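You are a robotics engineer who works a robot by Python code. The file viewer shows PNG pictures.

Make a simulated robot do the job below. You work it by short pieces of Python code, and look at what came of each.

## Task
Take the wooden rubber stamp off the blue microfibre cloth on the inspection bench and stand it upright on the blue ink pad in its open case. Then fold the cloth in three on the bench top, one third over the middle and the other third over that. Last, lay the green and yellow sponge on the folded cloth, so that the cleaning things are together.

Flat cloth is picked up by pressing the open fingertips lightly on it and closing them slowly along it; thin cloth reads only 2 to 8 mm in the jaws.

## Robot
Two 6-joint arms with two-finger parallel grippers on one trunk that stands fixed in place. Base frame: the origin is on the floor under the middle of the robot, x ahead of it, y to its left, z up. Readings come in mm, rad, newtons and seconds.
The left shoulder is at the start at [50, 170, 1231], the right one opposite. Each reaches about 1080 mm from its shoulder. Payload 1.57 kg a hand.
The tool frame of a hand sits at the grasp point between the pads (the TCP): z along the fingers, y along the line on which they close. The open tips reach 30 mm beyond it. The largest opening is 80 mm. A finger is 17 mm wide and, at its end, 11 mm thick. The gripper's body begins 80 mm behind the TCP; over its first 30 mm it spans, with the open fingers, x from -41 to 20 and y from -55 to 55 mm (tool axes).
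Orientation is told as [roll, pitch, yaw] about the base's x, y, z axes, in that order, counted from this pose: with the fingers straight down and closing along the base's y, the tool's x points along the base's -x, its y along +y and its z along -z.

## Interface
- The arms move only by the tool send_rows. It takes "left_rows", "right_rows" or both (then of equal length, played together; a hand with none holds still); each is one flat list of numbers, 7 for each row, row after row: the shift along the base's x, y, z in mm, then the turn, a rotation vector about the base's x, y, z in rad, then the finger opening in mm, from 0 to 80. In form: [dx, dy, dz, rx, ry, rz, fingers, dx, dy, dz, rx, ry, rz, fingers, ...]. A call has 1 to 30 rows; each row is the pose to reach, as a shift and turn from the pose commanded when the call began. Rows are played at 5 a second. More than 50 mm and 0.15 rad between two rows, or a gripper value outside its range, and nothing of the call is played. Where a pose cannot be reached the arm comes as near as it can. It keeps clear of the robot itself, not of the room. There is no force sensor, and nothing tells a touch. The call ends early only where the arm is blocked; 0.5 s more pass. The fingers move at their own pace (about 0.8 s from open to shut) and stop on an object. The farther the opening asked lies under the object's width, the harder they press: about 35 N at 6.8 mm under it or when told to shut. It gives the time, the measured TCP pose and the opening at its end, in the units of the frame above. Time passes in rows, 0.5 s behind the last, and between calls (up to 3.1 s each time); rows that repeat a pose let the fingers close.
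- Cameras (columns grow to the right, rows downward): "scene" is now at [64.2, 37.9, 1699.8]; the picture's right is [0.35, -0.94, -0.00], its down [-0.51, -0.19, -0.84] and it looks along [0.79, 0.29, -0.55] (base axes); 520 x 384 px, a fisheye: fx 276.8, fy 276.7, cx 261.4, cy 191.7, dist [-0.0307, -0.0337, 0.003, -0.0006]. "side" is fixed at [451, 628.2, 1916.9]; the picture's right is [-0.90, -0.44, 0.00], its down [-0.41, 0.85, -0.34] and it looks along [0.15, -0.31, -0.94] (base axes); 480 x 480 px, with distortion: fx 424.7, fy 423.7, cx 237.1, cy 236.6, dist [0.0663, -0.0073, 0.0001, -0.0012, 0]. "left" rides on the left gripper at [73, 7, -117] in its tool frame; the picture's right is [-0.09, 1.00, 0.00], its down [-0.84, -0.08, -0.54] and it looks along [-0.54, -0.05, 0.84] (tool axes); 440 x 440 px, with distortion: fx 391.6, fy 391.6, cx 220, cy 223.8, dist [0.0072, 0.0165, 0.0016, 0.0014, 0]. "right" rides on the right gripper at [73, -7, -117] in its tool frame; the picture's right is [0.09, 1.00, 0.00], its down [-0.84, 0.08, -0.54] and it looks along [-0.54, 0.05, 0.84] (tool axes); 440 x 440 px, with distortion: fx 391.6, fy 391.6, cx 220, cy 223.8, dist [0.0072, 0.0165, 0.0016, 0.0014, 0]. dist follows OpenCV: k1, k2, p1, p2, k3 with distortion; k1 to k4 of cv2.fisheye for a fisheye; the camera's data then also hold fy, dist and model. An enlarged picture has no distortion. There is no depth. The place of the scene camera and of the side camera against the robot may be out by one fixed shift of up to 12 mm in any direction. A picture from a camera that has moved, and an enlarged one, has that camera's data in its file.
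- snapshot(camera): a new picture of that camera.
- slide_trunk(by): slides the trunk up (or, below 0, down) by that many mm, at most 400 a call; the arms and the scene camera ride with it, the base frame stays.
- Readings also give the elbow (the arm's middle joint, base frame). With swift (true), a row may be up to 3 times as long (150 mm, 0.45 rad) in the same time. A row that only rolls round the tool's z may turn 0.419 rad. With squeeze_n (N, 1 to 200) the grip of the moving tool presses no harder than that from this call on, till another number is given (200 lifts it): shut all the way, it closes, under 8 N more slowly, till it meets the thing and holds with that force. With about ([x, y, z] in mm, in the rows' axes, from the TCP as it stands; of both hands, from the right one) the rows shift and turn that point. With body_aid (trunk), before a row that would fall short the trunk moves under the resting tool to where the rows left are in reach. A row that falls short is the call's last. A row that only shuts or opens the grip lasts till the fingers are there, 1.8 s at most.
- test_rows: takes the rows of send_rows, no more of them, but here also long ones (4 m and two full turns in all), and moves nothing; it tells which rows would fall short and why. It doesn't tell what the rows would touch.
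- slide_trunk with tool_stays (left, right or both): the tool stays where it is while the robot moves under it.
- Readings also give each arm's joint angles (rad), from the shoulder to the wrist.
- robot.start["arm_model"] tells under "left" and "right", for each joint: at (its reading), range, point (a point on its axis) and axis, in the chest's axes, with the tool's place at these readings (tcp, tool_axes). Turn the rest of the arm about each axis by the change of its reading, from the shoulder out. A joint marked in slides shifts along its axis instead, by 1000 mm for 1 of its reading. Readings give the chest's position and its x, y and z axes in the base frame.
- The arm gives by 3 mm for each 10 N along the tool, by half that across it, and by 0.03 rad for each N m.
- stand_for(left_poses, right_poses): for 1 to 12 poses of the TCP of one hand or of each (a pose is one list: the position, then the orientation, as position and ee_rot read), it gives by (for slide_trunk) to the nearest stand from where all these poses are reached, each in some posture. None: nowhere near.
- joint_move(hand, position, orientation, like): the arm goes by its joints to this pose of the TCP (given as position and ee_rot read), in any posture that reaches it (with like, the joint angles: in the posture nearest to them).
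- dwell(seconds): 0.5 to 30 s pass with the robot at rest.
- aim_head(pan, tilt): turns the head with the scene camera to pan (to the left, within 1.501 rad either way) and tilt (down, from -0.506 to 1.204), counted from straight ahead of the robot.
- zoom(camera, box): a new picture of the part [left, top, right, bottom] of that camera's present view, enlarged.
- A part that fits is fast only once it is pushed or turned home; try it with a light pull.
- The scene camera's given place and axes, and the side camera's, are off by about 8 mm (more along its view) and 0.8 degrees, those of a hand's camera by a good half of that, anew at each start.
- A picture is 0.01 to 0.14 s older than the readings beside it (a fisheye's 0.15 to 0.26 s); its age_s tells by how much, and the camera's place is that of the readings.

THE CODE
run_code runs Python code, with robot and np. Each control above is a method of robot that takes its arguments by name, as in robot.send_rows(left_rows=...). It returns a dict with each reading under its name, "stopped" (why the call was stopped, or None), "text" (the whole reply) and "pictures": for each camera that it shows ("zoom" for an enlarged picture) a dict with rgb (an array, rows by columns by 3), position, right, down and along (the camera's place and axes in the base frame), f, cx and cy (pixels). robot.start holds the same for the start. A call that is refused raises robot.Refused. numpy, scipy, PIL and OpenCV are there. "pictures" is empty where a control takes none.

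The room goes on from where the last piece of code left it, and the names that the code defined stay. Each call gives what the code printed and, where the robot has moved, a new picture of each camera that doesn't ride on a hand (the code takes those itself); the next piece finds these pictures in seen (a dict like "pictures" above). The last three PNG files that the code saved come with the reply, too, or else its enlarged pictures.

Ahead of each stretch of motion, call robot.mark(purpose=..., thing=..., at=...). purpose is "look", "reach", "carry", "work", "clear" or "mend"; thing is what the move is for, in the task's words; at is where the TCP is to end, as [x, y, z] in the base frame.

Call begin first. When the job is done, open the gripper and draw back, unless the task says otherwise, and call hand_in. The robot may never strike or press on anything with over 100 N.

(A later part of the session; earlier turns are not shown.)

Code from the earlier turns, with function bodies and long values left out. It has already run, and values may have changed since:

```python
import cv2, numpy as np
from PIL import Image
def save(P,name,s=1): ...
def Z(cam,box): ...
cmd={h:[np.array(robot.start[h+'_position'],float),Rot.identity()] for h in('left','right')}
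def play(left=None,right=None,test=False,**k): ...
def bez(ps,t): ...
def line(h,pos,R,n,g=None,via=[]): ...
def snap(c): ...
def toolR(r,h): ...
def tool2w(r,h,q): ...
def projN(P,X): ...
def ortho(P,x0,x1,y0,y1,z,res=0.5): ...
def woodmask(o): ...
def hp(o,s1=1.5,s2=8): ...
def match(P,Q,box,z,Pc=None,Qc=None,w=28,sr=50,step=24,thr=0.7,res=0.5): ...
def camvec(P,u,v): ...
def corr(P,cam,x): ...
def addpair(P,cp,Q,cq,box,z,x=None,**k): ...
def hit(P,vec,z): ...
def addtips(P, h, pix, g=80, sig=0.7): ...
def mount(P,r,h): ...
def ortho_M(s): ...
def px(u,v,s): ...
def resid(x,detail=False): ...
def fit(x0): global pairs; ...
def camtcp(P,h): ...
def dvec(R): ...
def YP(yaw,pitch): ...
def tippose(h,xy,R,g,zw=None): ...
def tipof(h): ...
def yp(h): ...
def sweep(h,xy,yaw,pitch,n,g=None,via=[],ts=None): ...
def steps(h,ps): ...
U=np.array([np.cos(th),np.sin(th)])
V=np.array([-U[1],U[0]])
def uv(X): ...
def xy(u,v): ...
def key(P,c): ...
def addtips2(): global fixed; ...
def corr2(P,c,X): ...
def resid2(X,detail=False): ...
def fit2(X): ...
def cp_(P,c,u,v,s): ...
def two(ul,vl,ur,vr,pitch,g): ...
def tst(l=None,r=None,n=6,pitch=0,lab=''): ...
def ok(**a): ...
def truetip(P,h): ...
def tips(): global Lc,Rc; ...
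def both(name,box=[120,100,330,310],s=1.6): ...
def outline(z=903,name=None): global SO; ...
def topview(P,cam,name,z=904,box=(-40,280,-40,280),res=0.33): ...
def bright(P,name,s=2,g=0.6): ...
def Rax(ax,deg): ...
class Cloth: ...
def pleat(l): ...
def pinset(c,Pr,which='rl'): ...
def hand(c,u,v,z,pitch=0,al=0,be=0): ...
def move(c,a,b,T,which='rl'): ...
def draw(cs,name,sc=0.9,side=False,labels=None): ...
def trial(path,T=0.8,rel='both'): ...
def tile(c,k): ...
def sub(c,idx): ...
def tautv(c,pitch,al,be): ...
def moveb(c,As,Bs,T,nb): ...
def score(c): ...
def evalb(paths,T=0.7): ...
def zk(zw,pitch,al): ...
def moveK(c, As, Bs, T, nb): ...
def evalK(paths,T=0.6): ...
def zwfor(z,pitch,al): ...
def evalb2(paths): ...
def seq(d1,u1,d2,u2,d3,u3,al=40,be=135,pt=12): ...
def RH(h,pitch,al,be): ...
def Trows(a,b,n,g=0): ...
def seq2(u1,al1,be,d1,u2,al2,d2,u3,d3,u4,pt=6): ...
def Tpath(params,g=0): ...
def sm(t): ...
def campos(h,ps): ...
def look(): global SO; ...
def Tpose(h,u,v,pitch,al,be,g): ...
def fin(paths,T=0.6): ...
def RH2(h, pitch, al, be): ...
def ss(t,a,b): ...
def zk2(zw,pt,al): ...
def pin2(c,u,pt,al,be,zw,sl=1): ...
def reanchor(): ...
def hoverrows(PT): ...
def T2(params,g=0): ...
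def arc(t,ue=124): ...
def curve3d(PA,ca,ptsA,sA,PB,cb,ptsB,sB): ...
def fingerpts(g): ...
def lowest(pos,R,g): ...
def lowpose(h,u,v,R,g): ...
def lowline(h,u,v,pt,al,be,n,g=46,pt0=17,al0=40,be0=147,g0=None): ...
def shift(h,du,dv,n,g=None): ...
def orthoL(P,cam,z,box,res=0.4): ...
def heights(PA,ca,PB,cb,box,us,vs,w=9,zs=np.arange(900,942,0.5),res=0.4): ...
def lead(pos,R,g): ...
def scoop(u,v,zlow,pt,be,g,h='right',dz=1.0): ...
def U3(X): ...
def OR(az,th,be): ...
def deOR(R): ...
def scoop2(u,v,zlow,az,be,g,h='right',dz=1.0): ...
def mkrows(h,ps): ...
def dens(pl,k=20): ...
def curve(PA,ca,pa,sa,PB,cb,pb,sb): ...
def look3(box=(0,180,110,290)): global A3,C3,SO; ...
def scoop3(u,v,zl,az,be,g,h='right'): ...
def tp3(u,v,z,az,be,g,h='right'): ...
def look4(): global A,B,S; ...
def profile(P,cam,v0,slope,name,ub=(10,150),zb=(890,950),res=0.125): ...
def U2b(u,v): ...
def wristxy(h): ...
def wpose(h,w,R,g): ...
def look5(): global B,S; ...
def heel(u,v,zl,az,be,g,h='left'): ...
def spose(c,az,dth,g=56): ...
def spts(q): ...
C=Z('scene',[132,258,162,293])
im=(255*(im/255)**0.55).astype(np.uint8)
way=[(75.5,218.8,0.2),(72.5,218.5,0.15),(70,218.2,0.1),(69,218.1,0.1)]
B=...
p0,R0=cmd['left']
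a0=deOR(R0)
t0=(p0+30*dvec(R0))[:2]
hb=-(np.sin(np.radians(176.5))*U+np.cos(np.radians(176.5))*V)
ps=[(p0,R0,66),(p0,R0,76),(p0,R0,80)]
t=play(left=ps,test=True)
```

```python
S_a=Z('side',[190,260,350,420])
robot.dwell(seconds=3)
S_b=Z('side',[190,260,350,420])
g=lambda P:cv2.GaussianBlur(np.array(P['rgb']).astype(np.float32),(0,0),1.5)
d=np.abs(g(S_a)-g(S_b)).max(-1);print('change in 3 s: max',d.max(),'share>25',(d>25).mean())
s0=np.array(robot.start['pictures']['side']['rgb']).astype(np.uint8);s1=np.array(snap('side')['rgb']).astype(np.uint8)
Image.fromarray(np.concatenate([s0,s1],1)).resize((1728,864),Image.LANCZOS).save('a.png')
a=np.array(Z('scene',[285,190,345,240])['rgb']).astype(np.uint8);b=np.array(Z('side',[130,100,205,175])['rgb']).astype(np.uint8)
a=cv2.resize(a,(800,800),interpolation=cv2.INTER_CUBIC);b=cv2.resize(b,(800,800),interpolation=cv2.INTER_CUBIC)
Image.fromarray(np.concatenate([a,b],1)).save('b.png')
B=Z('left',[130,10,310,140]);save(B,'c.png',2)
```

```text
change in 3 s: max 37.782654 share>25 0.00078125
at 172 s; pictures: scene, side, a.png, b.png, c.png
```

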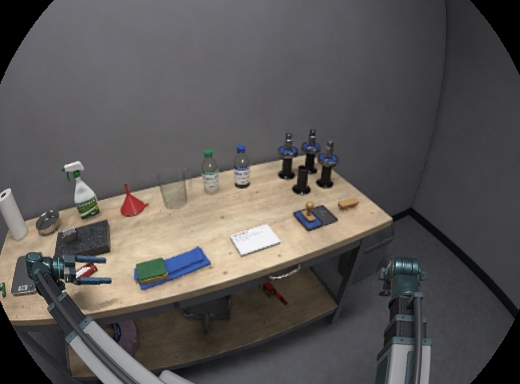

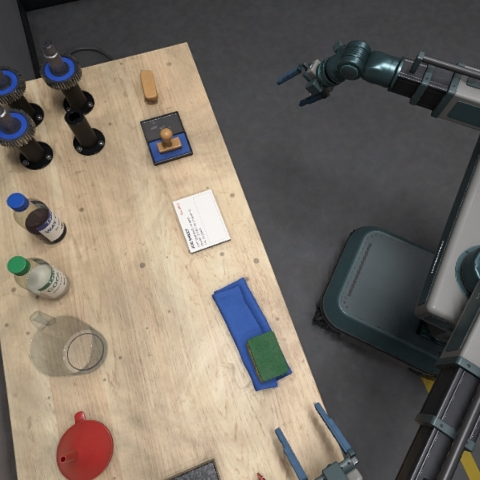

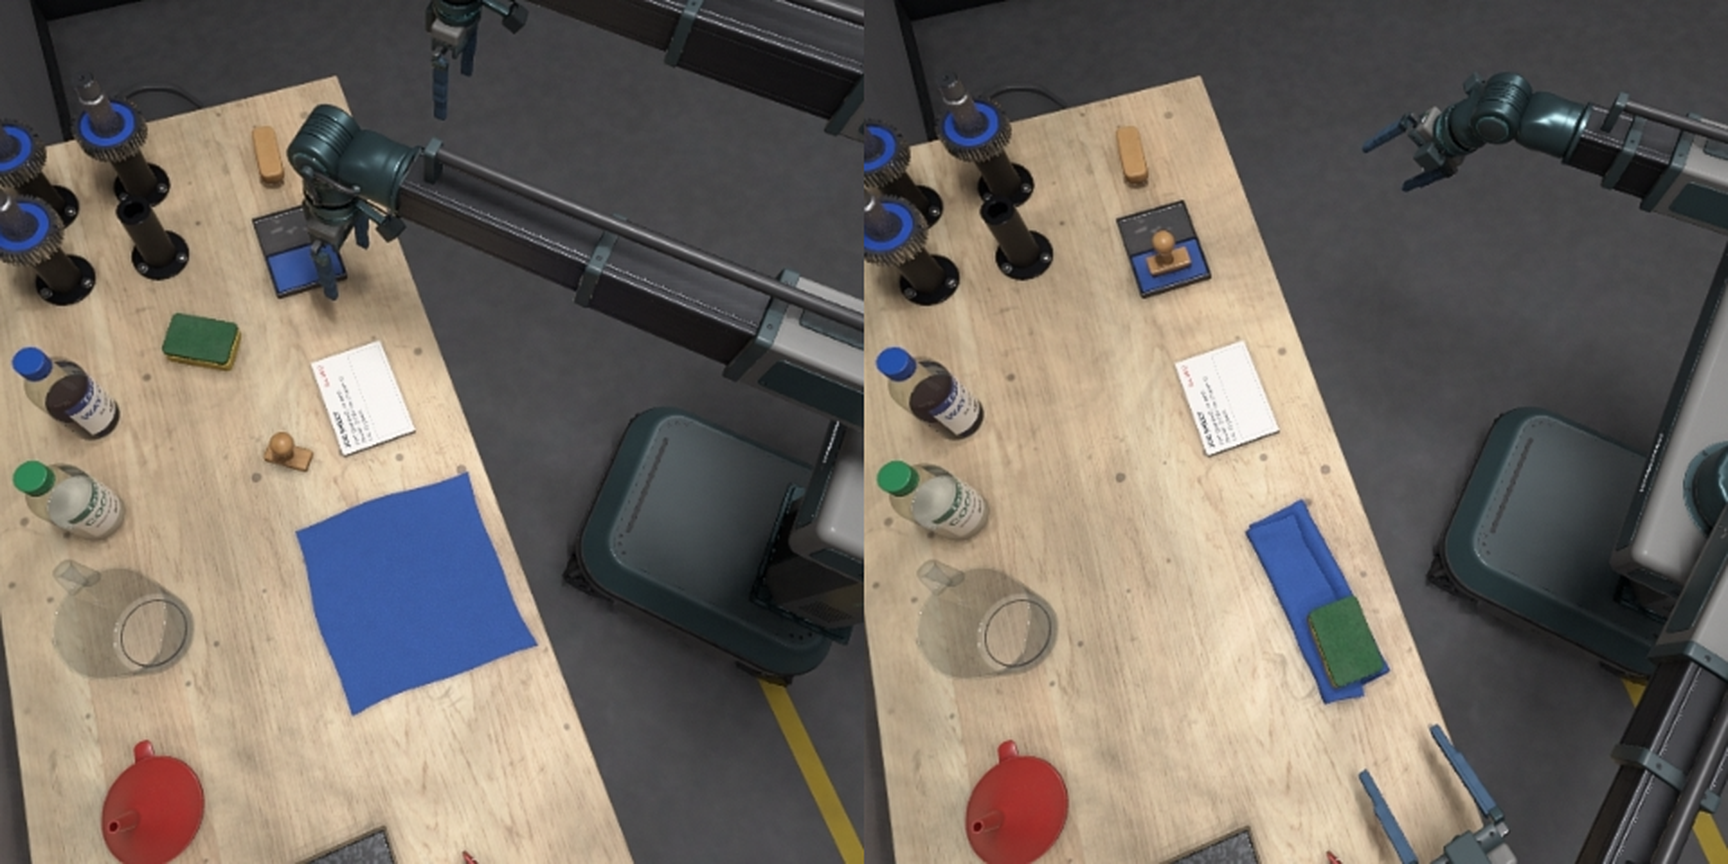

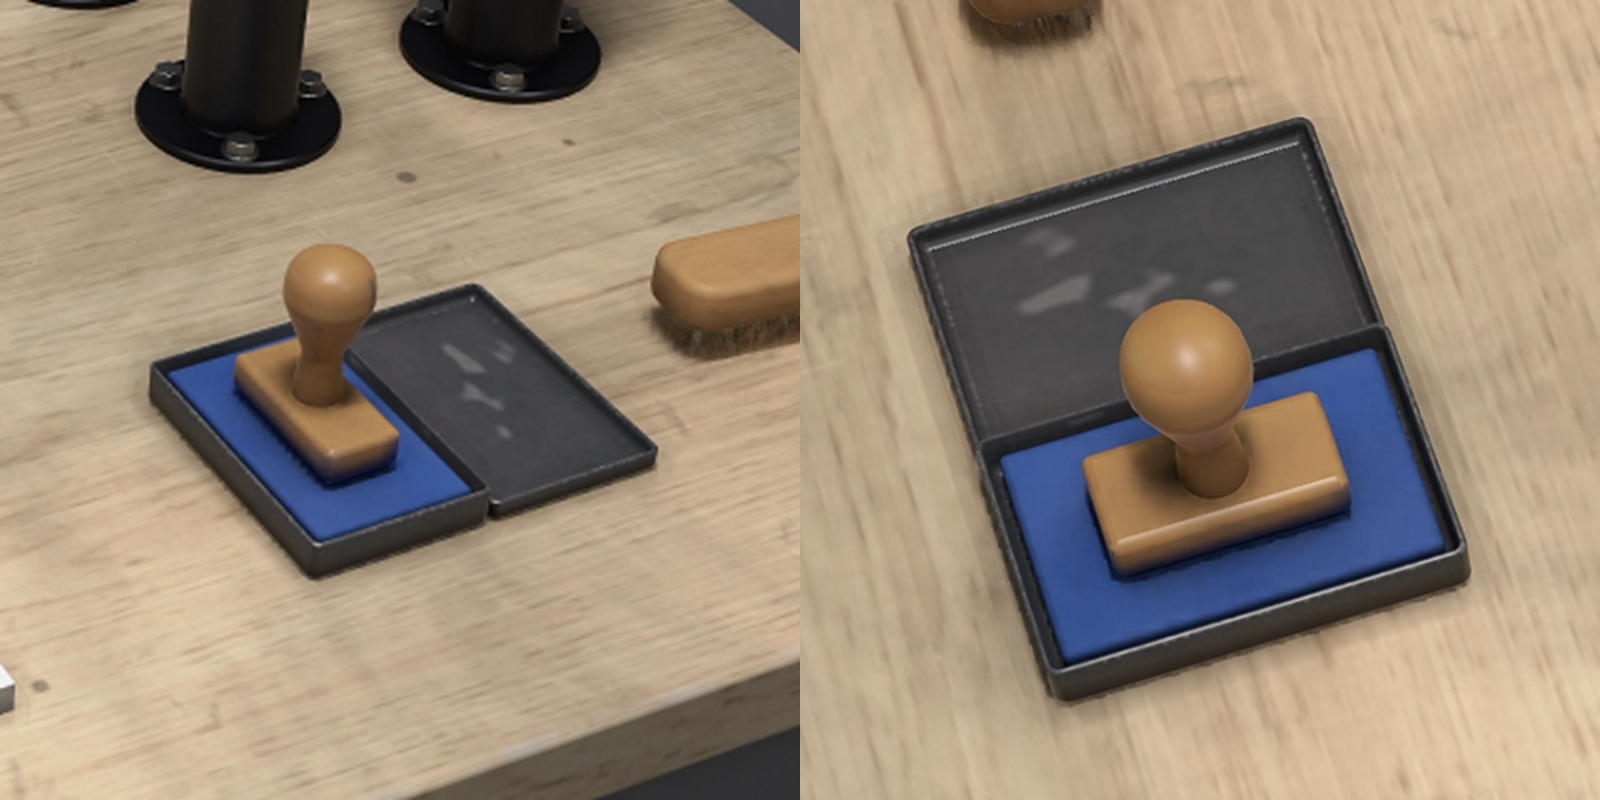

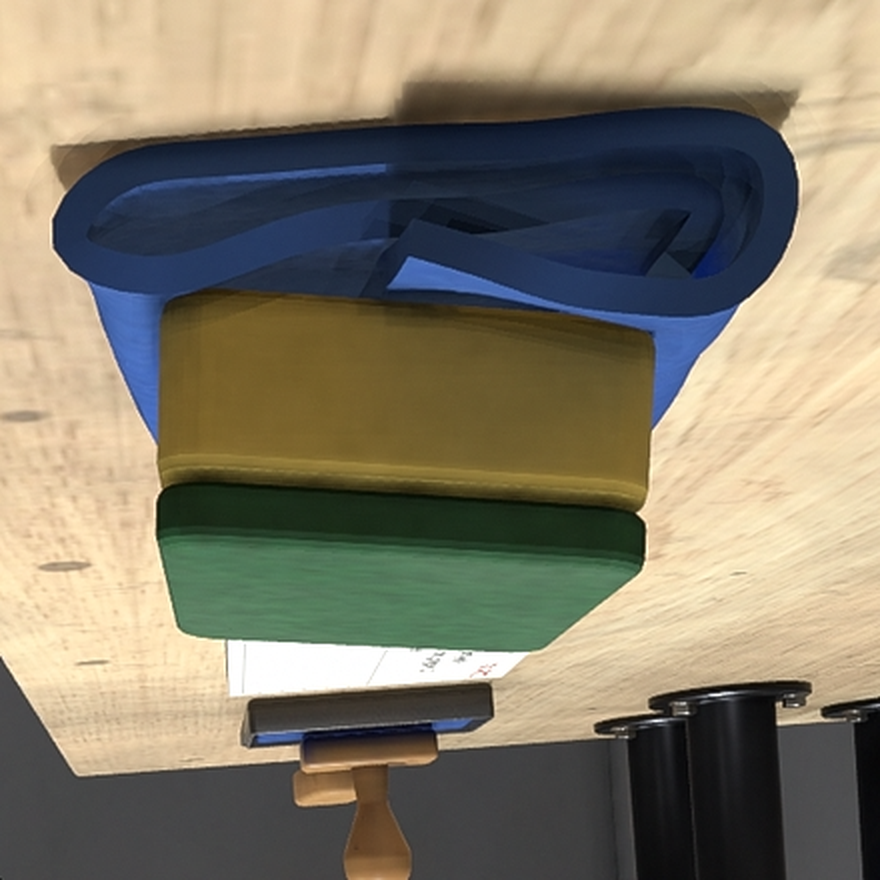

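Request:
hand_in()

```text
Handed in.
```

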